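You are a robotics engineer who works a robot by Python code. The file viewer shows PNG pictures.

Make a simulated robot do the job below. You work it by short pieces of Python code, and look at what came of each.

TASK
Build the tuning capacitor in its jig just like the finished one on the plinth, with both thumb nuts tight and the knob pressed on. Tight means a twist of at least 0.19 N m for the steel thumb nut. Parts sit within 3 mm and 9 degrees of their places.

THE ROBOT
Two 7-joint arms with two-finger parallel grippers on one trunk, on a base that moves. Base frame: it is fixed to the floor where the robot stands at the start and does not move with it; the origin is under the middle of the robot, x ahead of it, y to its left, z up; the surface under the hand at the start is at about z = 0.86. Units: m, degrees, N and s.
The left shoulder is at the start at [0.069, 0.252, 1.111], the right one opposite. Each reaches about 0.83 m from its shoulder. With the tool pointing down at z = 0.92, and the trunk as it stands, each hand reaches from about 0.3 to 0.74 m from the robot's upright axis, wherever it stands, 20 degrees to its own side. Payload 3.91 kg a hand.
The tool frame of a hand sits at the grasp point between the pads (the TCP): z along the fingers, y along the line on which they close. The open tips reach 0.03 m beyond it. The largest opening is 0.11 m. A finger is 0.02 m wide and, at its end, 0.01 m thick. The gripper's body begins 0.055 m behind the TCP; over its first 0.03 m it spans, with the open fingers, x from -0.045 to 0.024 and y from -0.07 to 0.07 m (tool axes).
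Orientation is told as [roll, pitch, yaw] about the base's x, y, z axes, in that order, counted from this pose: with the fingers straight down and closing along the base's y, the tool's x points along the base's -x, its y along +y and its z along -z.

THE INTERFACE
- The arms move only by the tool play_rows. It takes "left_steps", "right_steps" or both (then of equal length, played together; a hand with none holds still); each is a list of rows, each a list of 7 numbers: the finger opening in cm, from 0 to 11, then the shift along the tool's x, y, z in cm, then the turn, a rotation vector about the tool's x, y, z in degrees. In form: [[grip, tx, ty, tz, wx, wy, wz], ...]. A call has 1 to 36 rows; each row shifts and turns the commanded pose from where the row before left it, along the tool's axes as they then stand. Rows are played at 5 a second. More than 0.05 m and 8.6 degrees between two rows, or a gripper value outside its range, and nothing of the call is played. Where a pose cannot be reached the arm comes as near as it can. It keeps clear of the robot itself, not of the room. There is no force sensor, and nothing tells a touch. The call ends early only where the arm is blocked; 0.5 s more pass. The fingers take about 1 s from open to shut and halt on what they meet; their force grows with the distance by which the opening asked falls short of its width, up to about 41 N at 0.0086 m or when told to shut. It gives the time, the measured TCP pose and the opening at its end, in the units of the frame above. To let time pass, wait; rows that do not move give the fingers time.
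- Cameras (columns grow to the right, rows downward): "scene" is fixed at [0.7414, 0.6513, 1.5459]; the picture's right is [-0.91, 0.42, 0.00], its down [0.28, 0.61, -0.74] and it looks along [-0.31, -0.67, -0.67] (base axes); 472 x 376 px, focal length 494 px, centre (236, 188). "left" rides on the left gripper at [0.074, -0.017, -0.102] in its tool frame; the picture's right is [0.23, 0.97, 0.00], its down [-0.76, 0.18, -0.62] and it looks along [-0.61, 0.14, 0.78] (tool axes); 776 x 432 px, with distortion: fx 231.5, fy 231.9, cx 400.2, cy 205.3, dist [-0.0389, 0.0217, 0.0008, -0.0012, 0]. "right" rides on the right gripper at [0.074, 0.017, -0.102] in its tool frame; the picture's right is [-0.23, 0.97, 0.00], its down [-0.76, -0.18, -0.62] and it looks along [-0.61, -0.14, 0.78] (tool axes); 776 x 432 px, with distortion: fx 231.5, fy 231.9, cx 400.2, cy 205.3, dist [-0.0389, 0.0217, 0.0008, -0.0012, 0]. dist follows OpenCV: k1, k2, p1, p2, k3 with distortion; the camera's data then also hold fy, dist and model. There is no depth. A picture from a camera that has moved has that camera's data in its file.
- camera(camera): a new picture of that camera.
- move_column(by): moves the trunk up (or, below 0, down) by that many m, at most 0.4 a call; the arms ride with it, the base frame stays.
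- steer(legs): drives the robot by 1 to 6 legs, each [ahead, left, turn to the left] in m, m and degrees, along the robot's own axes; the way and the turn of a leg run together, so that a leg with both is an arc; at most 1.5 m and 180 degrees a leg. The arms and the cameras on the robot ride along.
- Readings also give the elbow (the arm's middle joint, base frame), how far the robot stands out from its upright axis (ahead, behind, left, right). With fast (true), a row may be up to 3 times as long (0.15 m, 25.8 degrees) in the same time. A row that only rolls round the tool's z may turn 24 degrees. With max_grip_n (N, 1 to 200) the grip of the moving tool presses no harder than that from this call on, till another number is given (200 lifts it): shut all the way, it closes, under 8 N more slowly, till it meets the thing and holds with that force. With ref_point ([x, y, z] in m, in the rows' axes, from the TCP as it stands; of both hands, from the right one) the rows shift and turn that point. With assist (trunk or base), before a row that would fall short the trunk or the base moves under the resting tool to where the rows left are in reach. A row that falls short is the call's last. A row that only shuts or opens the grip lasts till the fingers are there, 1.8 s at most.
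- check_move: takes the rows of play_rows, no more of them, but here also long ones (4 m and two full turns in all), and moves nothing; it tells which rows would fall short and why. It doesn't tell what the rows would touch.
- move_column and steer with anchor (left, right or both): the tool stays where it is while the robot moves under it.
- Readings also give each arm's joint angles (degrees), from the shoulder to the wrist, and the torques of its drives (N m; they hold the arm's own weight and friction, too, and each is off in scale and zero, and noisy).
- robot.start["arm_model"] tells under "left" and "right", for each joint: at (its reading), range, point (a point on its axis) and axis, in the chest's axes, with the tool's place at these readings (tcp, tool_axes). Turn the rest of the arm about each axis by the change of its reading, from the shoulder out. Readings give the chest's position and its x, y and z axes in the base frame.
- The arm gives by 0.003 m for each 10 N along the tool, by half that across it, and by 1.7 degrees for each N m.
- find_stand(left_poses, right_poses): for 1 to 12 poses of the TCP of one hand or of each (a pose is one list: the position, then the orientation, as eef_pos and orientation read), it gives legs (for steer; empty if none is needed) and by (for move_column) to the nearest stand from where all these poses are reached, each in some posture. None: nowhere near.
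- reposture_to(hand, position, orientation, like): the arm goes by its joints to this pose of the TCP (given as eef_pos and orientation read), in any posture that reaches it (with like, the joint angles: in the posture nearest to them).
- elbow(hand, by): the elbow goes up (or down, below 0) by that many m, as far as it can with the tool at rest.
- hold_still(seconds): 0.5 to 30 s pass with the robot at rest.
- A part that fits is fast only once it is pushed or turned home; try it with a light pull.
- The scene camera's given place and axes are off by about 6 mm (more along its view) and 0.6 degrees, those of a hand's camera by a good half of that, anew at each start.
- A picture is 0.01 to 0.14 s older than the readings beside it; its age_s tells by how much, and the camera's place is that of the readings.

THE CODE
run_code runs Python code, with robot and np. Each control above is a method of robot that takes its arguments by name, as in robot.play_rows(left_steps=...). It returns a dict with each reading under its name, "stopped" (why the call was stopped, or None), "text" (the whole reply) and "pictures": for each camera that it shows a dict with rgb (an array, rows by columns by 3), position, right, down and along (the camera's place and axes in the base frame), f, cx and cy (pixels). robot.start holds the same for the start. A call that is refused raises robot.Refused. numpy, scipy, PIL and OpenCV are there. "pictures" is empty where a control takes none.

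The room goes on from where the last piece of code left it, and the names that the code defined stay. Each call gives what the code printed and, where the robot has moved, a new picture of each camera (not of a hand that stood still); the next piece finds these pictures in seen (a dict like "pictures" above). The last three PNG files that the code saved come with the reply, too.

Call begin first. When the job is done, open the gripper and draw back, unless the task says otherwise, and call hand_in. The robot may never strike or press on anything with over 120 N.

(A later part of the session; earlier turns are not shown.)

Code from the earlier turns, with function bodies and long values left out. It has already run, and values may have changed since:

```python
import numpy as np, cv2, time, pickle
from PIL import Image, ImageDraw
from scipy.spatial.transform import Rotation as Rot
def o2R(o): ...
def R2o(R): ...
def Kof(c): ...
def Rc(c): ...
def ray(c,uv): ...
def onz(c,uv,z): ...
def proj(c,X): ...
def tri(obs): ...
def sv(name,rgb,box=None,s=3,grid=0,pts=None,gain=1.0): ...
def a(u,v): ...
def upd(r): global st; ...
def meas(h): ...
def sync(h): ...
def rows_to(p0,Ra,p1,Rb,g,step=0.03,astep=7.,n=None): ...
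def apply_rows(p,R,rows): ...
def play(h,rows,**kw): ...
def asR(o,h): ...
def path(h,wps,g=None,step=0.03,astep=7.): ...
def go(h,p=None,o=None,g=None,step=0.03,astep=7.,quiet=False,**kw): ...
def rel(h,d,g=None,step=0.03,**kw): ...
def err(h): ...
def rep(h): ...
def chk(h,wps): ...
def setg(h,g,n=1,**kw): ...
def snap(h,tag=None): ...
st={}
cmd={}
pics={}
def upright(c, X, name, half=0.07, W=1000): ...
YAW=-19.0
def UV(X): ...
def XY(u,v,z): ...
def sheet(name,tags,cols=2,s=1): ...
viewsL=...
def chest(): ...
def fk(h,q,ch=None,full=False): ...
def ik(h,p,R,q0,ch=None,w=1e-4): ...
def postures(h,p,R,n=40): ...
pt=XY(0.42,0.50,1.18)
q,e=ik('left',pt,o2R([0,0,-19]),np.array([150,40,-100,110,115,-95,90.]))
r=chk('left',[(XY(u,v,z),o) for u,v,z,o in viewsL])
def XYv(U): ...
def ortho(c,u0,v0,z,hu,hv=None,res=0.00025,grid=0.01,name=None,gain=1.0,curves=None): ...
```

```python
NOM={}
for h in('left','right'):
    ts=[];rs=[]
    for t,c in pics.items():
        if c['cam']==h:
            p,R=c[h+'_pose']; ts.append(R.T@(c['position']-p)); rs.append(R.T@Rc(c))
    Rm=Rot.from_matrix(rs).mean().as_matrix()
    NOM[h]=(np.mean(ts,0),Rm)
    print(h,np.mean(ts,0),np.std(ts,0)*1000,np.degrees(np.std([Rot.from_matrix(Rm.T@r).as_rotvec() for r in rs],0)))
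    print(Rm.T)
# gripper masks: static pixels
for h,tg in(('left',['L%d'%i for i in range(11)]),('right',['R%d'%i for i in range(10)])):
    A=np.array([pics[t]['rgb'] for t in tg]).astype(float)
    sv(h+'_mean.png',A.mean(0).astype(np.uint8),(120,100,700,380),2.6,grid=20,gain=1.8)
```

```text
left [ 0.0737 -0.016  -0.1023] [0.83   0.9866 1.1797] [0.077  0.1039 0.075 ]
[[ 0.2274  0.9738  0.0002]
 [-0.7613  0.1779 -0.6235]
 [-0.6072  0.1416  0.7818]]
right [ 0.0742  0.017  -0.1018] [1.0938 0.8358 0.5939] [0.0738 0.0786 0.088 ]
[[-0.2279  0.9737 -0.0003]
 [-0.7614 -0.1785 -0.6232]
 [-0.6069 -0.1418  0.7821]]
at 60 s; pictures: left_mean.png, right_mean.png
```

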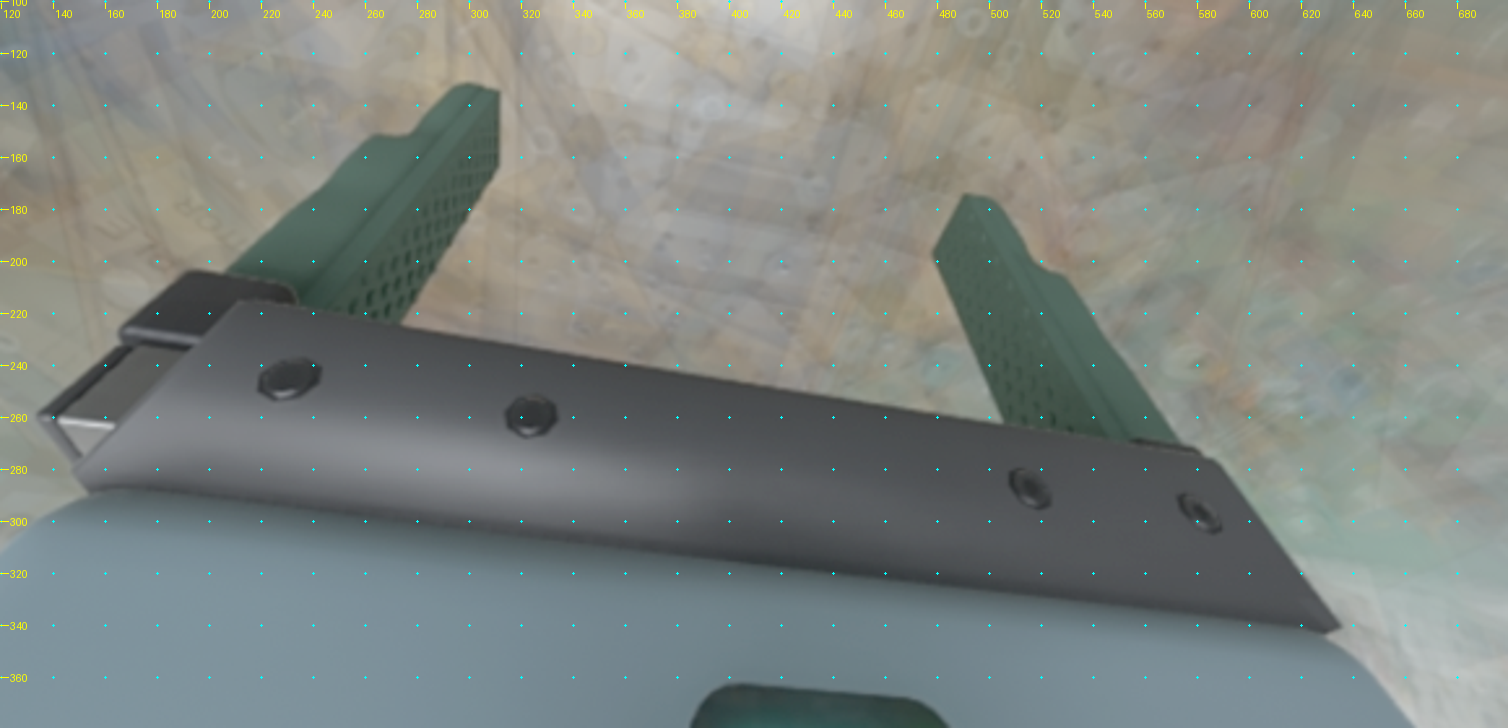

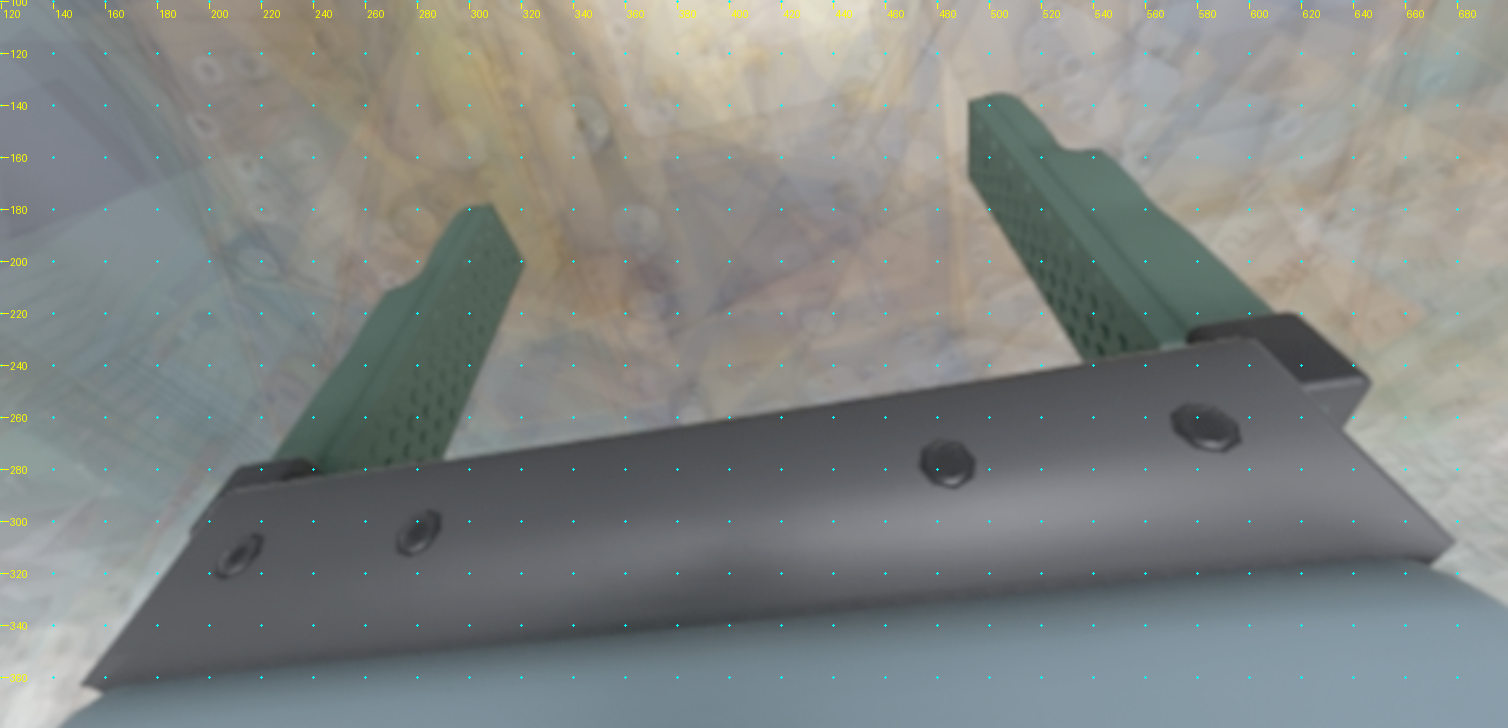

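```python
for h in('left','right'):
    E=[]
    for t,c in pics.items():
        if c['cam']==h and t[0]!='s':
            p,R=c[h+'_pose']; pc,Rcm=c[h+'_cmd']
            Rt=Rc(c)@NOM[h][1].T; pt_=c['position']-Rt@NOM[h][0]
            E.append(np.r_[(p-pc)*1000,(pt_-pc)*1000,np.degrees(Rot.from_matrix(R@Rcm.T).as_rotvec()),np.degrees(Rot.from_matrix(Rt@Rcm.T).as_rotvec())])
            print(t,E[-1].round(2))
    print(np.std(E,0).round(2))
for i in range(3):
    c=snap('left','tmp'); print(c['position'],c['right'],st['left_eef_pos'],st['left_orientation'],st['left_joint angles'],st['time'])
```

```text
a_left [ 1.1  -0.    0.8   0.82 -1.74 -0.91 -0.07 -0.19 -0.   -0.09 -0.18 -0.12]
L0 [-1.14  0.77 -0.8  -0.26  1.03 -1.13  0.16  0.16 -0.3   0.18  0.18 -0.11]
L1 [ 1.46  2.06 -1.8   1.21  1.36 -2.32  0.07  0.19 -0.3   0.15  0.17 -0.35]
L2 [ 0.17  0.33 -1.7   0.89  1.82 -1.54 -0.28  0.1   0.06 -0.12 -0.01  0.22]
L3 [-0.71 -0.13 -0.8   0.14  1.85  0.61 -0.03 -0.14 -0.22  0.02 -0.04 -0.2 ]
L4 [-0.16 -1.21 -1.9  -0.34  0.56 -0.69  0.4   0.1  -0.2   0.25 -0.03 -0.29]
L5 [-0.51 -1.7  -0.6  -0.62 -1.03  0.99 -0.    0.   -0.1   0.08 -0.02 -0.03]
L6 [ 0.7  -0.89  0.1   0.83 -1.65  0.52  0.35  0.09 -0.1   0.26 -0.02 -0.16]
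L7 [ 1.12 -0.51  0.3   1.56 -1.07  0.78  0.28  0.22 -0.15  0.2   0.32 -0.22]
L8 [-0.04 -1.11 -0.8   0.77 -2.17  0.76  0.   -0.    0.1   0.02  0.04  0.08]
L9 [ 1.01 -0.85  0.9   2.09 -0.66 -1.02  0.07  0.31 -0.4   0.    0.32 -0.28]
L10 [ 0.   -1.81  0.    0.53 -1.33 -0.26  0.09 -0.03  0.02 -0.01 -0.01 -0.06]
[0.79 1.06 0.92 0.77 1.42 1.03 0.18 0.14 0.15 0.12 0.15 0.16]
a_right [-0.7   1.4   0.4  -0.92  2.21  0.25 -0.32  0.    0.1  -0.2  -0.02 -0.03]
b1 [-0.1  -0.1   0.2  -1.93 -0.09  0.85  0.02 -0.22  0.05 -0.01 -0.05  0.04]
b2 [ 0.6   1.4  -0.4   1.72 -0.1   0.33  0.04 -0.02 -0.11  0.05  0.03 -0.01]
b3 [ 1.    1.4   1.5  -0.46  1.92  0.75 -0.21 -0.14 -0.15 -0.18 -0.24 -0.13]
b4 [ 0.2  -1.1   0.2   0.52 -2.17  0.29 -0.01 -0.11  0.12 -0.03  0.    0.03]
c1 [-0.31 -0.1   0.3  -0.79 -0.49 -0.38 -0.03  0.22 -0.2  -0.06  0.19 -0.15]
c2 [-0.31 -1.09 -0.4  -1.04  0.8  -0.27 -0.06  0.13 -0.2  -0.16  0.24 -0.1 ]
R0 [-0.88 -0.31 -0.3  -0.25 -0.66  0.22 -0.03  0.22 -0.2  -0.1   0.3  -0.14]
R1 [ 0.1  -0.18 -1.   -0.29 -1.68 -1.54  0.25  0.13 -0.05  0.16  0.16 -0.03]
R2 [ 0.4   0.96  0.3  -0.28  1.39  0.01 -0.28 -0.1  -0.15 -0.15 -0.07 -0.09]
R3 [-0.23  0.12  0.5   0.66  2.51  0.34 -0.23  0.19  0.1  -0.09  0.26  0.08]
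R4 [ 1.57 -0.52 -1.    0.73 -0.02 -0.96  0.02 -0.1  -0.3  -0.05 -0.19 -0.36]
R5 [-0.14  0.27  0.1   1.    0.3   0.01 -0.19  0.07 -0.1  -0.2   0.11 -0.17]
R6 [ 1.83  1.1  -0.3   1.99  0.65 -0.48 -0.03  0.22 -0.07  0.08  0.29 -0.01]
R7 [ 0.37  0.4  -0.8   0.18 -0.75 -0.39 -0.06  0.08 -0.3  -0.04  0.03 -0.3 ]
R8 [ 0.57 -1.6  -0.4  -0.79 -0.02 -0.76  0.12  0.29 -0.1   0.05  0.28 -0.06]
R9 [ 0.32  2.2   2.2   1.21  1.81  2.   -0.15  0.16 -0.13 -0.25  0.   -0.07]
[0.7  1.01 0.8  1.03 1.29 0.77 0.14 0.15 0.13 0.11 0.16 0.11]
[0.4323 0.179  1.1883] [ 0.137   0.9477 -0.288 ] [0.5137, 0.1386, 1.1] [-14.9, -10.0, -19.0] [146.9, 44.2, -88.9, 122.8, 110.9, -79.7, 79.7] 59.6
[0.4323 0.179  1.1883] [ 0.137   0.9477 -0.288 ] [0.5137, 0.1386, 1.1] [-14.9, -10.0, -19.0] [146.9, 44.2, -88.9, 122.8, 110.9, -79.7, 79.7] 59.6
[0.4323 0.179  1.1883] [ 0.137   0.9477 -0.288 ] [0.5137, 0.1386, 1.1] [-14.9, -10.0, -19.0] [146.9, 44.2, -88.9, 122.8, 110.9, -79.7, 79.7] 59.6
at 60 s; pictures: none, as the robot has not moved
```

```python
lib4=r'''
from scipy import sparse
from scipy.ndimage import map_coordinates, gaussian_filter1d
MASKPOLY={'left':[(0,340),(135,255),(190,200),(205,200),(260,147),(277,147),(296,127),(315,131),(315,165),(277,221),(500,258),(474,197),(488,170),(504,173),(520,198),(533,203),(574,266),(592,274),(640,340),(776,430),(776,432),(0,432)],
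 'right':[(0,432),(140,375),(146,360),(190,298),(208,276),(222,272),(265,209),(278,204),(295,176),(311,174),(325,200),(294,273),(531,235),(488,168),(488,135),(510,131),(529,153),(545,153),(610,216),(622,217),(651,245),(640,265),(684,307),(776,390),(776,432)]}
def gmask(h):
    m=np.zeros((432,776),np.uint8); cv2.fillPoly(m,[np.array(MASKPOLY[h],np.int32)],1); return m
GM={h:gmask(h) for h in MASKPOLY}
def rot2(P,th):
    c,s=np.cos(th),np.sin(th); return np.c_[c*P[:,0]-s*P[:,1],s*P[:,0]+c*P[:,1]]
def polypts(V,ns,margin=0.12):
    V=np.array(V,float); P=[];N=[]
    area=np.sum(V[:,0]*np.roll(V[:,1],-1)-V[:,1]*np.roll(V[:,0],-1))
    for i,n in enumerate(ns):
        if n==0: continue
        a,b=V[i],V[(i+1)%len(V)]; t=np.linspace(margin,1-margin,n) if n>1 else np.array([.5])
        P.append(a+t[:,None]*(b-a)); d=(b-a)/np.linalg.norm(b-a); N.append(np.tile(np.sign(area)*np.array([d[1],-d[0]]),(n,1)))
    return np.vstack(P),np.vstack(N)
def circ(c,r,n,inner=False,a0=0,a1=360):
    a=np.radians(a0+(a1-a0)*(np.arange(n)+.5)/n); d=np.c_[np.cos(a),np.sin(a)]
    return np.array(c)+r*d,(-d if inner else d)
def cham(a,b,c): return [(-a+c,-b),(a-c,-b),(a,-b+c),(a,b-c),(a-c,b),(-a+c,b),(-a,b-c),(-a,-b+c)]
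# every shape: list of (P2,N2,dz,thick,pol)  (mm).  pol: +1 object brighter than outside, -1 darker, 0 any
def shape(kind,s):
    if kind=='board': return [(*polypts([(-s[0],-s[1]),(s[0],-s[1]),(s[0],s[1]),(-s[0],s[1])],[25,16,25,16],0.04),0,1,1)]
    if kind=='base': return [(*polypts(cham(s[0],s[1],s[2]),[14,1,16,1,14,1,16,1],0.05),0,1,1)]
    if kind=='plate': return [(*polypts(cham(s[0],s[1],s[2]),[4,2,14,2,4,2,14,2],0.2),0,0,0),(*circ((0,s[3]),s[4],8,True),0,0,1),(*circ((0,-s[3]),s[4],8,True),0,0,1)]
    if kind=='vane':
        a=circ((0,0),s[0],24,False,185,355)
        u=np.r_[np.linspace(-37,-16,5),np.linspace(16,37,5)]
        return [(*a,0,0,0),(np.c_[u,u*0+s[1]],np.tile([0,1.],(10,1)),0,0,0)]
    if kind=='ring': return [(*circ((0,0),s[0],14),0,0,0),(*circ((0,0),s[1],8,True),0,0,1)]
    if kind=='nut': return [(*circ((0,0),s[0],20),0,1,0),(*circ((0,0),s[1],8,True),0,0,1)]
    if kind=='disc': return [(*circ((0,0),s[0],16),0,0,1)]
    if kind=='collar': return [(*circ((0,0),s[0],20),0,1,0)]
    if kind=='end':
        V=[(s[0],-s[1]),(s[0],s[1]),(-s[2],s[1]),(-s[3],s[4]),(-s[3],-s[4]),(-s[2],-s[1])]
        return [(*polypts(V,[14,4,7,4,7,4],0.15),0,1,0),(*circ((0,s[5]),s[6],8,True),0,0,1),(*circ((0,-s[5]),s[6],8,True),0,0,1),(*circ((-s[7],0),s[8],8,True),0,0,1)]
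def local_pts(kind,s):
    L=shape(kind,s)
    P=np.vstack([np.c_[p,np.full(len(p),dz)] for p,n,dz,t,pl in L]); N=np.vstack([np.c_[n,np.zeros(len(n))] for p,n,dz,t,pl in L])
    return P,N,np.concatenate([np.full(len(p),t) for p,n,dz,t,pl in L]),np.concatenate([np.full(len(p),pl) for p,n,dz,t,pl in L])
def obj_pts(o,x=None,s=None):
    x=o['x'] if x is None else x; s=SH[o['sh']] if s is None else s
    P,N,T,pl=local_pts(o['kind'],s); th=np.radians(x[3])
    P=np.c_[rot2(P,th)+x[:2],P[:,2]+x[2]]; N=np.c_[rot2(N,th),N[:,2]]
    return XYv(P/1000),XYv(N),T,pl
def withpose(c,p,R):
    d=dict(c); d['position']=p; d['right'],d['down'],d['along']=R.T; return d
def pert(p,R,d):  # d: mm, deg in world axes about p
    return p+np.array(d[:3])/1000,Rot.from_rotvec(np.radians(d[3:6])).as_matrix()@R
def tool_prior(c):
    h=c['cam']; p,R=c[h+'_pose']; raw=c.get('raw',c)
    Rt=Rc(raw)@NOM[h][1].T; Rm=Rot.from_matrix([R,Rt]).mean().as_matrix()
    return (p+raw['position']-Rm@NOM[h][0])/2,Rm
def mount(h,e=None):
    e=EXT[h] if e is None else e
    return pert(NOM[h][0],NOM[h][1],e)
def cam_at(c,p,R,e=None):
    t,M=mount(c['cam'],e); return withpose(c,p+R@t,R@M)
def edges(c,P,N,thick,pol,S=3.0,mask=None,thr=6.,zax=np.array([0,0,1.])):
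    if 'f32' not in c: c['f32']=c['rgb'].astype(np.float32)
    im=c['f32']; H,W=im.shape[:2]
    view=c['position']-P; dist=np.linalg.norm(view,axis=1)
    uv=proj(c,P); T=np.cross(zax,N)
    t2=proj(c,P+T*1e-4)-uv; t2/=np.linalg.norm(t2,axis=1,keepdims=True)+1e-12
    n2=np.c_[t2[:,1],-t2[:,0]]; n2*=np.sign(np.sum(n2*(proj(c,P+N*1e-4)-uv),1))[:,None]
    q=(P-c['position'])@Rc(c)
    ok=(q[:,2]>0.02)&(np.hypot(q[:,0],q[:,1])<1.9*q[:,2])&(uv[:,0]>5)&(uv[:,0]<W-6)&(uv[:,1]>4)&(uv[:,1]<H-6)
    ok&=~((thick>0)&(np.sum(view*N,1)/dist>0.02))
    ii=np.clip(np.round(uv).astype(int),0,[W-1,H-1])
    if mask is not None: ok&=mask[ii[:,1],ii[:,0]]==0
    ss=np.arange(-S-1.5,S+1.51,0.25); prof=0
    for k in(-0.8,0,0.8):
        g=(uv[:,None,:]+k*t2[:,None,:]+ss[None,:,None]*n2[:,None,:]).astype(np.float32)
        prof=prof+cv2.remap(im,g[...,0],g[...,1],cv2.INTER_CUBIC)/3
    d=gaussian_filter1d(prof,2.0,axis=1,order=1)*4
    mag=np.linalg.norm(d,axis=2)/np.sqrt(3); sg=-d.sum(2)
    mag=mag*np.where((pol[:,None]*sg)<0,0.0,1.0)
    sc=mag*np.exp(-0.5*(ss/(S*1.0))**2); sc[:,np.abs(ss)>S]=0
    pk=np.zeros_like(sc,bool); pk[:,1:-1]=(mag[:,1:-1]>=mag[:,:-2])&(mag[:,1:-1]>mag[:,2:])
    j=np.clip(np.argmax(sc*pk,1),1,len(ss)-2); r=np.arange(len(P))
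    a,b,cc=mag[r,j-1],mag[r,j],mag[r,j+1]; ok&=(b>thr)&pk[r,j]&(np.abs(ss[j])<=S)
    off=ss[j]+0.25*np.clip(0.5*(a-cc)/(a-2*b+cc-1e-9),-1,1)
    return ok,uv+off[:,None]*n2,n2,np.clip(b/25,0.3,1)
'''
open('lib4.py','w').write(lib4); exec(lib4)
def lift(tag,u,v,z0,z):
    c=pics[tag]; return UV(onz(c,proj(c,XY(u/1000,v/1000,z0/1000)),z/1000))*1000
SH={'lb':np.array([155.,97]),'rb':np.array([155.,98]),'base':np.array([47.5,57.5,6]),'plate':np.array([19.,53.5,7,43.7,3.4]),'vane':np.array([41.,0]),'ring':np.array([6.8,3.4]),'lring':np.array([6.8,3.4]),
    'nutA':np.array([13.5,2.7]),'nutB':np.array([13.,2.7]),'cap':np.array([10.5]),'end':np.array([13.,57,12,44,15,43.7,3.2,30,3.5]),'col':np.array([6.8]),'colS':np.array([9.5]),'tip':np.array([2.3])}
OBJ={}
def add(n,kind,sh,x,th=0): OBJ[n]=dict(kind=kind,sh=sh,x=np.r_[x,th].astype(float))
add('lb','board','lb',[545.5,367.5,866]); add('rb','board','rb',[546.5,2,866],0.2); add('base','base','base',[471,183,880],0.4)
for i,(u,v) in enumerate([(447.5,400.2),(516,402.5),(585.5,400.8),(642.2,406.5)]): add('P%d'%i,'plate','plate',lift('L0',u,v,866,876))
for i,(u,v) in enumerate([(423,298),(454.5,308),(535,324),(629,323.5),(673,313.5),(687,349)]): add('S%d'%i,'ring','ring',lift('L0',u,v,866,878))
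for i,(u,v) in enumerate([(441.5,80.5),(441.5,7),(541,80.5),(541.5,7.5)]): add('V%d'%i,'vane','vane',lift('R2',u,v,866,872))
add('G0','ring','lring',lift('R2',440.5,-66.5,866,884)); add('G1','ring','lring',lift('R2',489.5,-73.5,866,884))
add('NB','nut','nutB',lift('R2',559,-73.5,866,880)); add('NA','nut','nutA',lift('R2',617,-61,866,880)); add('K','disc','cap',lift('R2',676,-73,866,886))
add('E','end','end',lift('R2',675,31.5,866,882))
for k,o in OBJ.items(): print(k,o['x'].round(1))
EXT={'left':np.zeros(6),'right':np.zeros(6)}
def overlay(c,names,name,box=None,s=2,extra=None):
    pts=[proj(c,obj_pts(OBJ[n])[0]) for n in names]+([] if extra is None else [proj(c,extra)])
    return sv(name,c['rgb'],box or (0,0,776,300),s,pts=np.vstack(pts))
for t,n in(('R2','a.png'),('L6','b.png'),('R5','c.png')):
    c=pics[t]; overlay(cam_at(c,*tool_prior(c)),OBJ,n,(100,0,700,270),2.6)
```

```text
lb [545.5 367.5 866.    0. ]
rb [546.5   2.  866.    0.2]
base [471.  183.  880.    0.4]
P0 [445.3 398.3 876.    0. ]
P1 [511.4 400.5 876.    0. ]
P2 [578.5 398.8 876.    0. ]
P3 [633.2 404.3 876.    0. ]
S0 [421.4 300.  878.    0. ]
S1 [451.6 309.5 878.    0. ]
S2 [528.7 324.9 878.    0. ]
S3 [618.8 324.4 878.    0. ]
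S4 [660.9 314.8 878.    0. ]
S5 [674.3 348.8 878.    0. ]
V0 [442.   79.7 872.    0. ]
V1 [442.    7.6 872.    0. ]
V2 [539.5  79.7 872.    0. ]
V3 [540.    8.1 872.    0. ]
G0 [442.  -60.3 884.    0. ]
G1 [488.1 -66.9 884.    0. ]
NB [554.7 -68.3 880.    0. ]
NA [610.1 -56.4 880.    0. ]
K [662.3 -65.7 886.    0. ]
E [664.1  31.9 882.    0. ]
at 60 s; pictures: a.png, b.png, c.png
```

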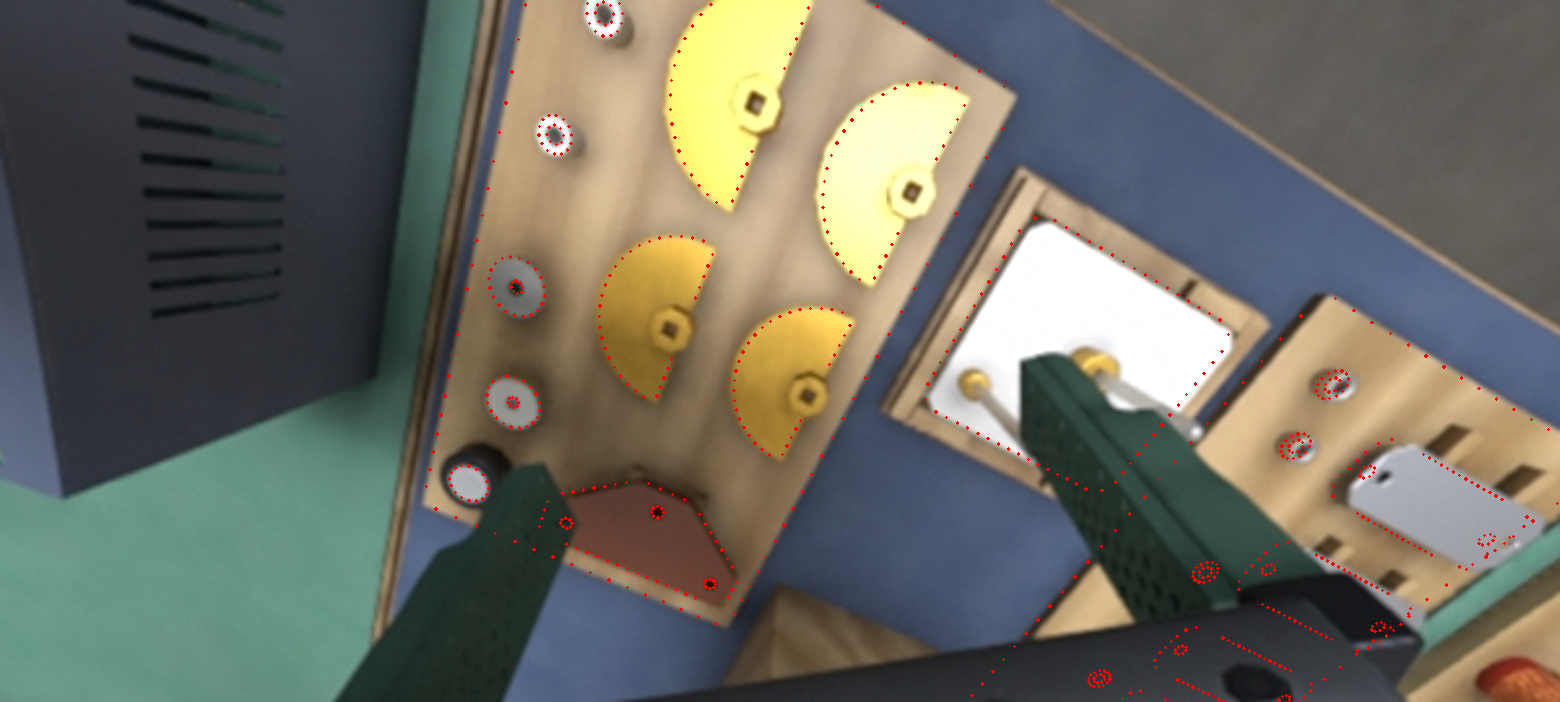

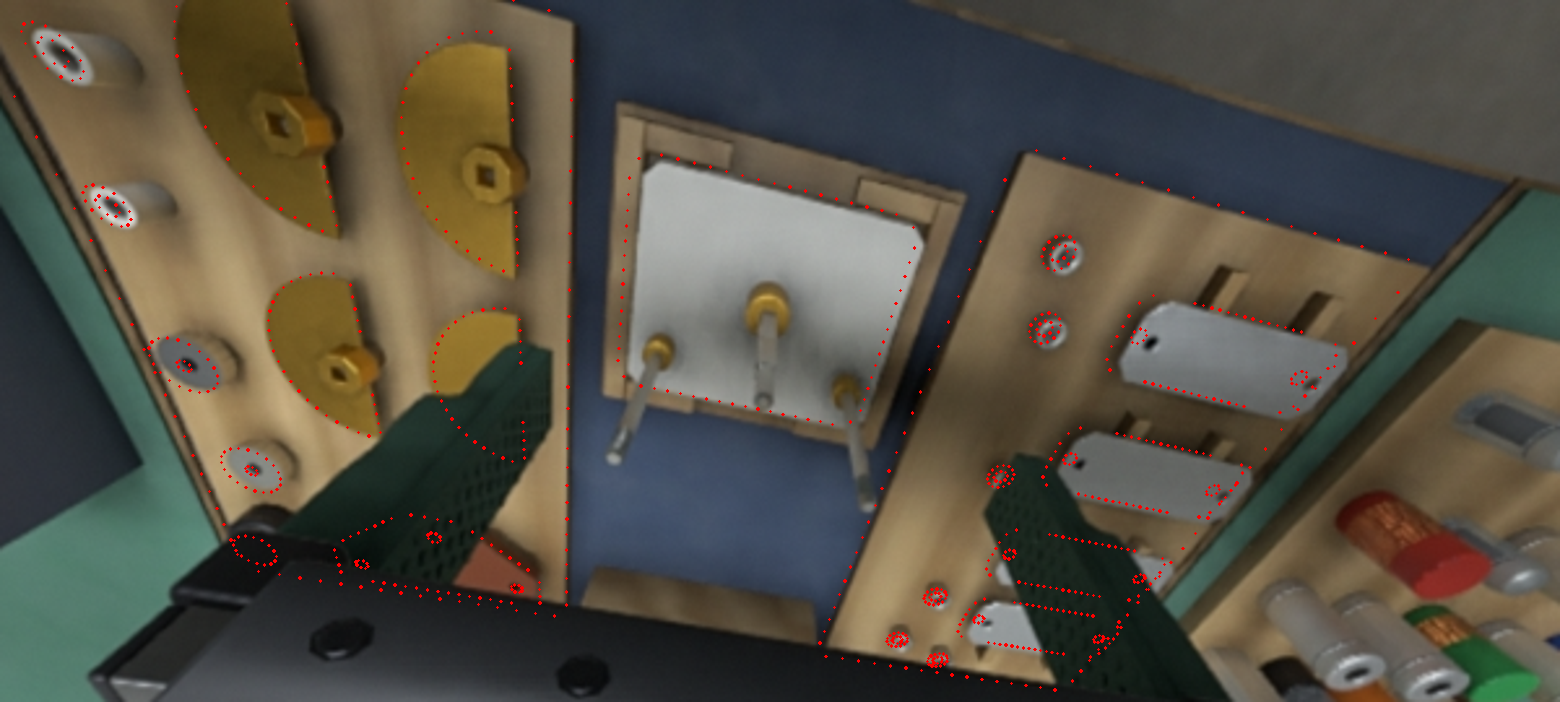

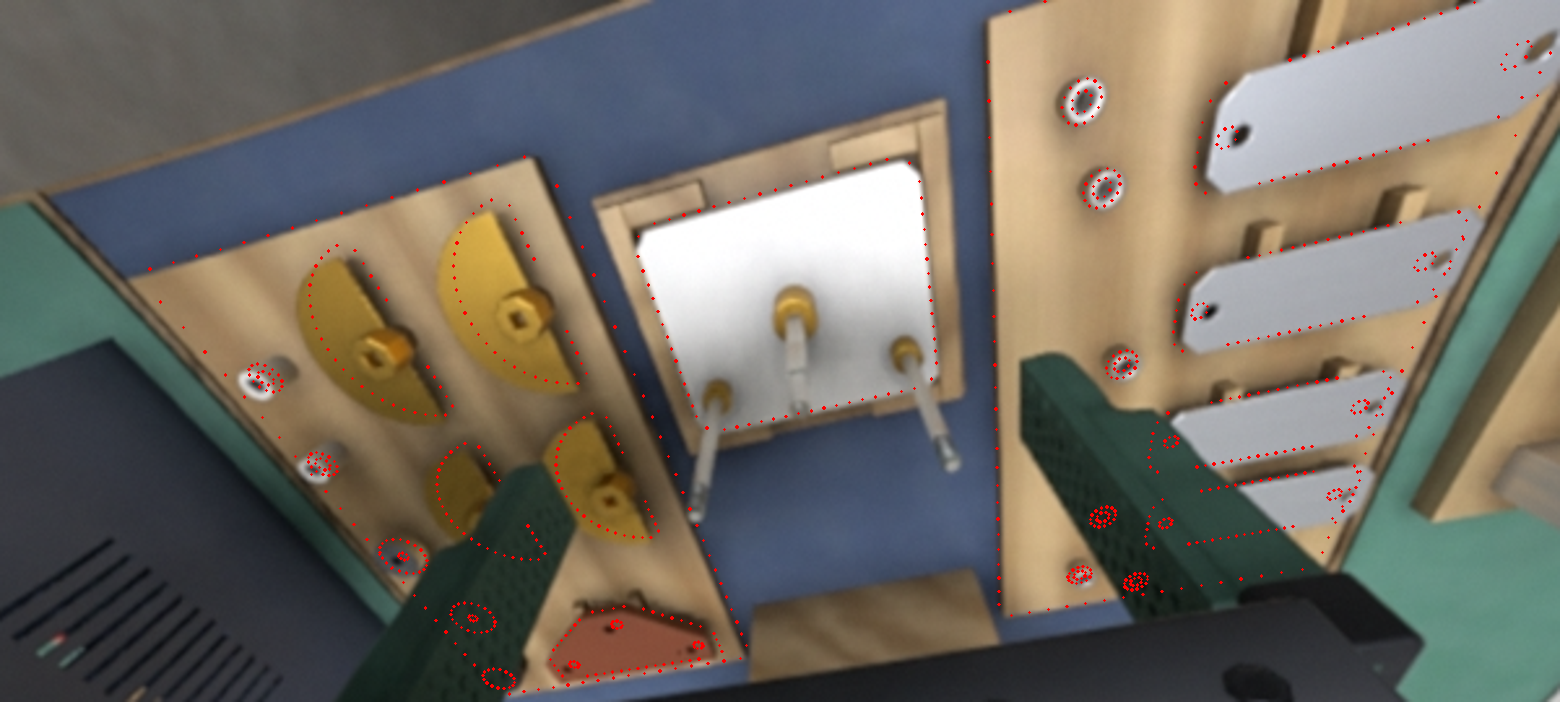

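```python
lib5=r'''
DP={}
def camof(t):
    c=pics[t]; p,R=pert(*tool_prior(c),DP.get(t,np.zeros(6))); d=cam_at(c,p,R); d['tool']=(p,R); return d
def bundle(tags,names,S,free_obj=True,free_ext=True,free_sh=True,sig=(0.5,0.07),iters=2,verbose=True,fs=0.4,masks={}):
    obs=[]
    for t in tags:
        if 'f32' not in pics[t]: pics[t]['f32']=pics[t]['rgb'].astype(np.float32)
        c=camof(t)
        for n in names:
            P,N,T,pl=obj_pts(OBJ[n]); ok,m,n2,w=edges(c,P,N,T,pl,S,masks.get(t,GM[c['cam']]))
            if ok.sum()>=3: obs.append((t,n,np.where(ok)[0],m[ok],n2[ok],w[ok]))
    idx={};k=0;pri=[]
    def reg(key,sg):
        nonlocal k; idx[key]=slice(k,k+len(sg)); k+=len(sg); pri.extend(sg)
    for t in tags: DP.setdefault(t,np.zeros(6)); reg(('t',t),[sig[0]]*3+[sig[1]]*3)
    if free_ext:
        for h in EXT: reg(('e',h),[3]*3+[.4]*3)
    if free_obj:
        for n in names: reg(('o',n),[10,10,10,3])
    if free_sh:
        for s in set(OBJ[n]['sh'] for n in names): reg(('s',s),[3]*len(SH[s]))
    pri=np.array(pri); TP={t:tool_prior(pics[t]) for t in tags}
    for it in range(iters):
        H=np.diag(1/pri**2); g=np.zeros(k)
        for t in tags: g[idx[('t',t)]]+=DP[t]/pri[idx[('t',t)]]**2
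        if free_ext:
            for h in EXT: g[idx[('e',h)]]+=EXT[h]/pri[idx[('e',h)]]**2
        E=np.eye(6)*1e-2; PC={}
        for n in names:
            o=OBJ[n]; s=SH[o['sh']]; L=[obj_pts(o)[0]]
            if free_obj: L+=[obj_pts(o,o['x']+np.eye(4)[i]*1e-2)[0] for i in range(4)]
            if free_sh: L+=[obj_pts(o,None,s+np.eye(len(s))[i]*1e-2)[0] for i in range(len(s))]
            PC[n]=np.array(L)
        CC={}
        for t in tags:
            c=pics[t]; L=[cam_at(c,*pert(*TP[t],DP[t]))]+[cam_at(c,*pert(*TP[t],DP[t]+E[i])) for i in range(6)]
            if free_ext: L+=[cam_at(c,*pert(*TP[t],DP[t]),EXT[c['cam']]+E[i]) for i in range(6)]
            CC[t]=L
        allr=[]
        for t,n,ii,m,n2,w in obs:
            Ps=PC[n][:,ii]; f=lambda c,P:np.sum((proj(c,P.reshape(-1,3)).reshape(P.shape[:-1]+(2,))-m)*n2,-1)
            rr=f(CC[t][0],Ps); r=rr[0]
            J=np.vstack([np.array([f(c,Ps[0]) for c in CC[t][1:]]),rr[1:]]); J=((J-r)/1e-2).T
            keys=[('t',t)]+([('e',pics[t]['cam'])] if free_ext else [])+([('o',n)] if free_obj else [])+([('s',OBJ[n]['sh'])] if free_sh else [])
            cols=np.concatenate([np.arange(k)[idx[q]] for q in keys])
            W=w**2/(1+(r/fs)**2)/0.35**2
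            H[np.ix_(cols,cols)]+=J.T@(W[:,None]*J); g[cols]+=J.T@(W*r); allr.append(r)
        d=-np.linalg.solve(H,g)
        for (a,b),sl in idx.items():
            if a=='t': DP[b]=DP[b]+d[sl]
            if a=='e': EXT[b]=EXT[b]+d[sl]
            if a=='o': OBJ[b]['x']=OBJ[b]['x']+d[sl]
            if a=='s': SH[b]=SH[b]+d[sl]
    r=np.concatenate(allr)
    if verbose: print('S',S,'n',len(r),'med|r| %.3f'%np.median(np.abs(r)),'inl %.2f'%np.mean(np.abs(r)<0.5))
    return H,idx
'''
open('lib5.py','w').write(lib5); exec(lib5)
for i,(u,v) in enumerate([(447.5,400.2),(516,402.5),(585.5,400.8),(642.2,406.5)]): add('P%d'%i,'plate','plate',lift('L0',u,v,866,884))
for i,(u,v) in enumerate([(441.5,80.5),(441.5,7),(541,80.5),(541.5,7.5)]): add('V%d'%i,'vane','vane',lift('R2',u,v,866,877))
SH['plate']=np.array([18.5,52,7,42.4,3.3])
TAGS=['L%d'%i for i in range(11)]+['R%d'%i for i in range(10)]+['c1','c2','a_left','a_right','s_left','s_right']
t0=time.time()
big=['lb','rb','base','P0','P1','P2','P3','V0','V1','V2','V3','E']
for S_,fs in((6,3),(5,2),(4,1.5),(3,1)): bundle(TAGS,big,S_,fs=fs,free_sh=S_<5)
for S_,fs in((3,1.0),(2.5,.7),(2,.5),(1.5,.4),(1.5,.3)): H,idx=bundle(TAGS,list(OBJ),S_,fs=fs)
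print(time.time()-t0)
C=np.sqrt(np.diag(np.linalg.inv(H)))
for h in EXT: print(h,EXT[h].round(2),C[idx[('e',h)]].round(2))
for k,o in OBJ.items(): print(k,o['x'].round(2))
for k,s in SH.items(): print(k,s.round(2))
for t in TAGS: print(t,DP[t].round(2))
for t,n in(('R2','a.png'),('L6','b.png'),('R5','c.png')): overlay(camof(t),OBJ,n,(100,0,700,270),2.6)
```

```text
S 6 n 9592 med|r| 0.364 inl 0.62
S 5 n 9617 med|r| 0.281 inl 0.73
S 4 n 9618 med|r| 0.166 inl 0.91
S 3 n 9622 med|r| 0.154 inl 0.92
S 3 n 13179 med|r| 0.198 inl 0.80
S 2.5 n 13444 med|r| 0.190 inl 0.80
S 2 n 13420 med|r| 0.186 inl 0.81
S 1.5 n 13265 med|r| 0.179 inl 0.82
S 1.5 n 13249 med|r| 0.174 inl 0.83
16.13786816596985
left [-4.13 -0.2   1.33  0.4   0.31 -0.12] [0.28 0.29 0.62 0.03 0.03 0.05]
right [-3.85  1.6   5.46  0.05  0.07  0.24] [0.28 0.28 0.62 0.03 0.03 0.05]
lb [543.78 365.38 869.07   0.28]
rb [545.21   4.82 870.48   0.21]
base [473.39 184.79 882.58   0.31]
P0 [446.43 394.59 882.87   0.35]
P1 [510.34 396.49 882.72   0.27]
P2 [575.16 395.22 882.95   0.96]
P3 [627.32 400.6  882.69   0.2 ]
S0 [422.5  298.91 879.82  -0.11]
S1 [452.79 308.87 879.86   0.05]
S2 [528.28 323.79 879.59   0.04]
S3 [617.41 323.56 879.12   0.1 ]
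S4 [658.67 314.55 879.16   0.09]
S5 [672.92 348.51 878.77   0.24]
V0 [445.08  77.14 881.56   0.41]
V1 [445.42   9.19 881.62   0.2 ]
V2 [537.06  77.38 881.14   0.06]
V3 [537.36   9.33 881.03   0.25]
G0 [443.17 -55.91 889.05  -0.1 ]
G1 [488.   -62.47 889.37  -0.23]
NB [553.02 -62.68 884.68  -0.  ]
NA [606.62 -51.21 884.6   -0.09]
K [657.86 -60.99 888.3    0.37]
E [657.52  34.23 888.43   0.29]
lb [150.22  95.13]
rb [149.82  94.92]
base [45.69 55.64  5.68]
plate [18.23 51.33  7.29 42.11  2.82]
vane [38.04  3.26]
ring [4.88 2.9 ]
lring [5.29 2.56]
nutA [12.44  2.91]
nutB [12.38  2.67]
cap [10.31]
end [12.73 54.    8.08 41.61 13.17 42.11  2.79 28.95  2.93]
col [6.8]
colS [9.5]
tip [2.3]
L0 [ 0.81 -0.11  0.08  0.03  0.01  0.03]
L1 [-0.52 -0.18 -0.02 -0.05  0.06  0.01]
L2 [-0.41 -0.05 -0.33  0.11  0.06 -0.14]
L3 [-0.29 -0.84 -0.78  0.09  0.04 -0.01]
L4 [ 0.2  -0.58  0.23 -0.12  0.    0.07]
L5 [-0.28 -0.14 -0.62 -0.1  -0.04  0.  ]
L6 [-0.48  0.24 -0.37 -0.08 -0.06  0.01]
L7 [-0.44  0.52  0.09 -0.11  0.07 -0.05]
L8 [0.19 0.48 0.07 0.05 0.04 0.  ]
L9 [-0.61  0.07 -0.76  0.02  0.02  0.05]
L10 [-0.34 -0.01  0.53 -0.03 -0.03  0.04]
R0 [0.29 0.27 0.07 0.   0.03 0.03]
R1 [-0.47  0.13  0.18 -0.    0.04 -0.02]
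R2 [ 0.   -0.3   0.42  0.09  0.07  0.03]
R3 [ 0.26 -0.69 -0.27  0.08  0.08 -0.07]
R4 [ 0.04 -0.09  0.47  0.04  0.06  0.04]
R5 [ 0.02  0.32 -0.41 -0.1  -0.01  0.06]
R6 [ 0.27  0.03 -0.71 -0.01 -0.02 -0.02]
R7 [ 0.03  0.74 -0.33 -0.1  -0.04  0.01]
R8 [-0.15 -0.06 -0.21 -0.01 -0.    0.04]
R9 [-0.05 -0.07 -0.31 -0.01 -0.02  0.02]
c1 [ 0.59  0.44  0.27 -0.05 -0.02  0.02]
c2 [ 0.26  0.31  0.07 -0.05  0.08 -0.03]
a_left [ 0.57 -0.12  0.48  0.05  0.03  0.07]
a_right [ 0.33 -0.72  0.33  0.02  0.03 -0.1 ]
s_left [-0.07  0.64  1.41 -0.01 -0.01 -0.05]
s_right [ 0.27 -0.24  0.41 -0.03  0.01 -0.06]
at 60 s; pictures: a.png, b.png, c.png
```

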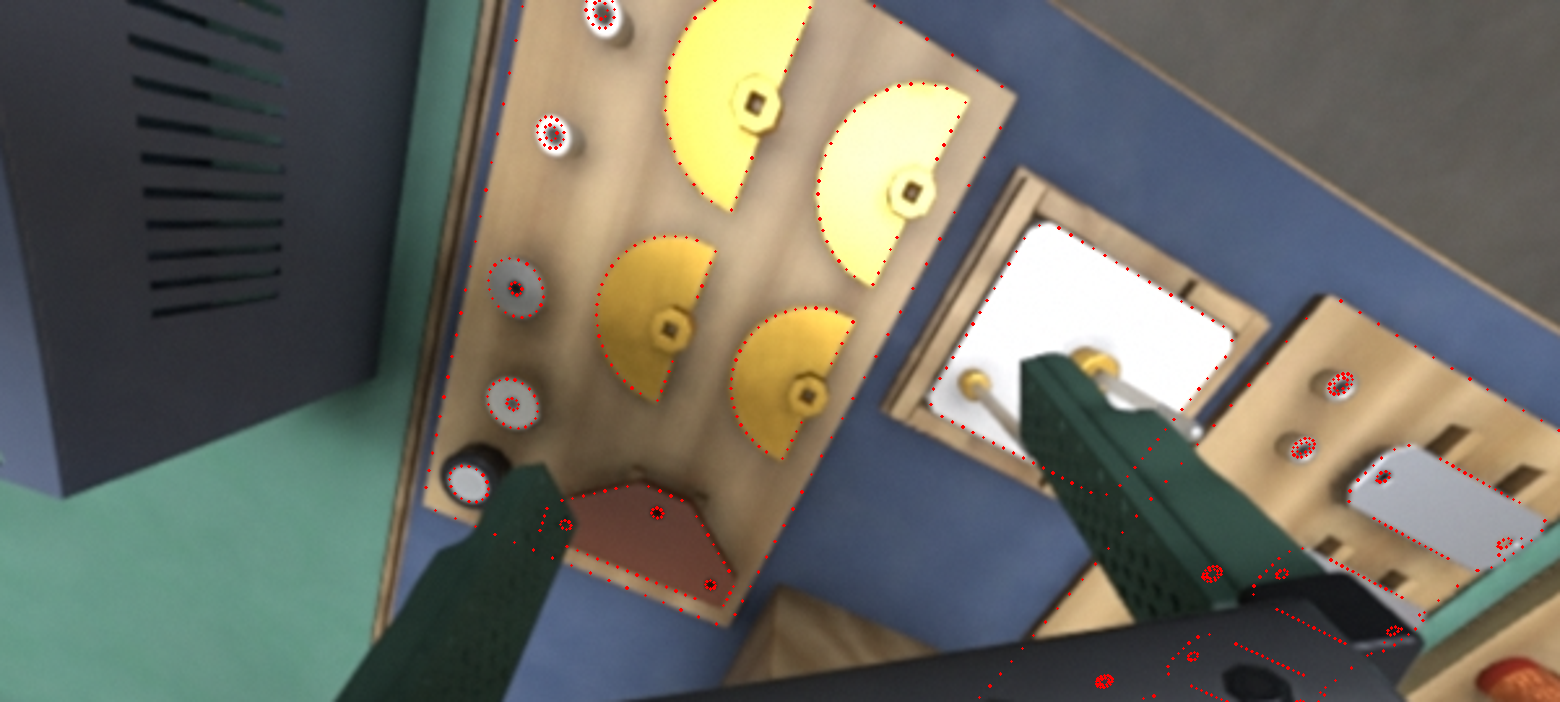

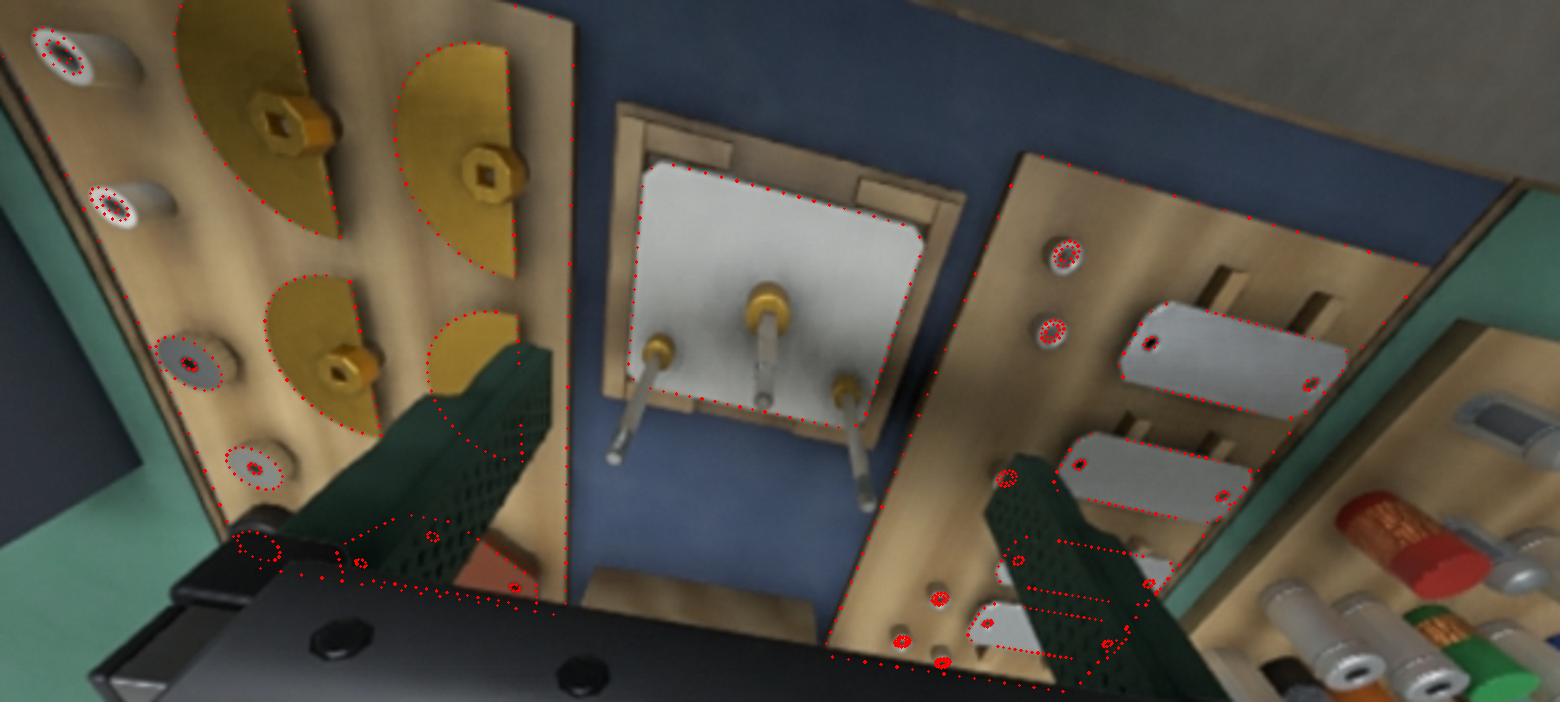

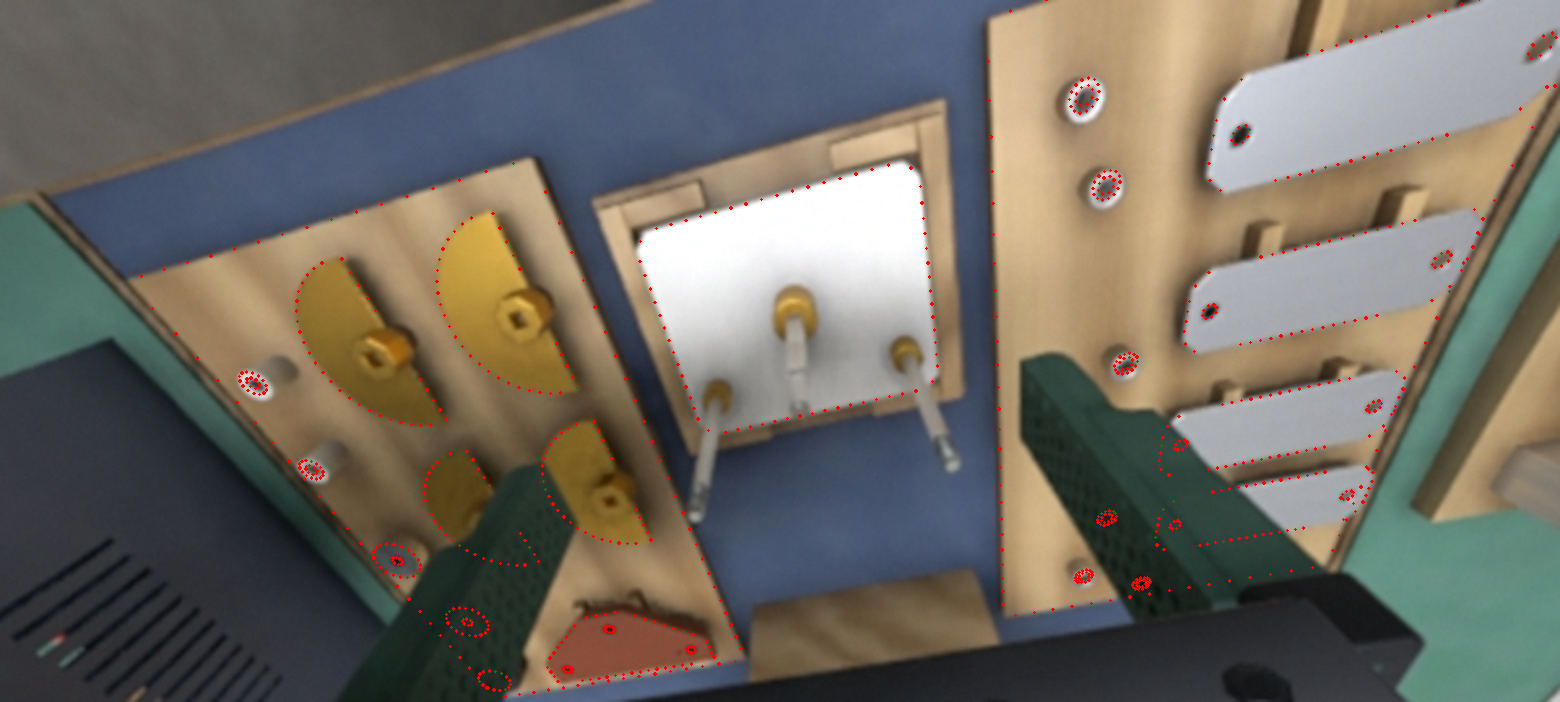

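```python
lib4=lib4.replace("if kind=='ring': return [(*circ((0,0),s[0],14),0,0,0)","if kind=='ring': return [(*circ((0,0),s[0],14),0,0,1)")
open('lib4.py','w').write(lib4); exec(lib4)
SH['ring']=np.array([6.2,3.]); SH['lring']=np.array([6.2,3.])
for i in range(6): OBJ['S%d'%i]['x'][2]=880
OBJ['G0']['x'][:3]=lift('R2',440.5,-66.5,866,888)+0; OBJ['G1']['x'][:3]=lift('R2',489.5,-73.5,866,888)
OBJ['G0']['x'][:2]=[444,-55.5]; OBJ['G1']['x'][:2]=[489,-62]
for S_,fs in((2.5,1.0),(2,.7),(1.5,.5),(1.5,.4),(1.2,.3),(1.2,.3)): H,idx=bundle(TAGS,list(OBJ),S_,fs=fs)
for h in EXT: print(h,EXT[h].round(2))
for k,o in OBJ.items(): print(k,o['x'].round(2))
for k,s in SH.items(): print(k,s.round(2))
def toolcam(h):
    t,M=mount(h); return withpose(pics['s_'+h],t,M)
for h,L in(('left',[((311.5,134.5),-1),((311.3,163),-1),((490.3,174),1),((478,197.3),1)]),('right',[((492,138),1),((492,168),1),((309,178),-1),((321,201),-1)])):
    c=toolcam(h)
    for uv,sg in L:
        v=ray(c,np.array(uv)); p=c['position']; print(h,uv,((p+v*(sg*0.055-p[1])/v[1])*1000).round(1))
ims=[]
for t in('R0','R2','L6','R6','L7','L8'):
    c=camof(t); ims.append(np.array(upright(c,XY(0.485,0.185,0.935),None,0.07,520)))
Image.fromarray(np.vstack([np.hstack(ims[:3]),np.hstack(ims[3:])])).save('a.png')
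```

```text
S 2.5 n 13317 med|r| 0.159 inl 0.92
S 2 n 13299 med|r| 0.155 inl 0.93
S 1.5 n 13248 med|r| 0.153 inl 0.93
S 1.5 n 13243 med|r| 0.151 inl 0.93
S 1.2 n 13164 med|r| 0.148 inl 0.93
S 1.2 n 13164 med|r| 0.147 inl 0.93
left [-4.02 -0.22  1.26  0.4   0.31 -0.12]
right [-3.75  1.49  5.41  0.04  0.07  0.24]
lb [543.7  365.37 869.13   0.27]
rb [545.11   4.77 870.53   0.21]
base [473.3  184.75 882.64   0.31]
P0 [446.33 394.56 882.94   0.34]
P1 [510.26 396.48 882.77   0.27]
P2 [575.09 395.2  883.     0.97]
P3 [627.26 400.6  882.72   0.22]
S0 [423.63 298.7  881.61  -0.  ]
S1 [453.85 308.4  881.49   0.06]
S2 [528.79 322.98 881.48   0.09]
S3 [617.18 322.75 881.4    0.15]
S4 [658.34 313.92 881.28   0.17]
S5 [670.61 347.15 881.19   0.23]
V0 [445.    77.07 881.57   0.41]
V1 [445.34   9.11 881.62   0.21]
V2 [536.99  77.3  881.15   0.07]
V3 [537.29   9.25 881.05   0.25]
G0 [444.05 -54.3  890.16  -0.23]
G1 [488.38 -60.8  890.19  -0.37]
NB [552.96 -62.74 884.7   -0.03]
NA [606.56 -51.28 884.62  -0.08]
K [657.8  -61.06 888.32   0.38]
E [657.46  34.18 888.46   0.28]
lb [150.24  95.12]
rb [149.83  94.91]
base [45.7  55.64  5.69]
plate [18.23 51.33  7.29 42.11  2.82]
vane [38.03  3.27]
ring [6.35 3.26]
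lring [6.58 2.98]
nutA [12.44  2.9 ]
nutB [12.37  2.68]
cap [10.3]
end [12.73 54.    8.08 41.61 13.17 42.12  2.79 28.95  2.93]
col [6.8]
colS [9.5]
tip [2.3]
left (311.5, 134.5) [  9.8 -55.   27. ]
left (311.3, 163) [ -8.7 -55.   26.7]
left (490.3, 174) [10.7 55.  24.8]
left (478, 197.3) [-7.6 55.  24.5]
right (492, 138) [12.3 55.  21.9]
right (492, 168) [-6.3 55.  21.7]
right (309, 178) [  9.3 -55.   27.3]
right (321, 201) [ -8.6 -55.   26.4]
at 60 s; pictures: a.png
```

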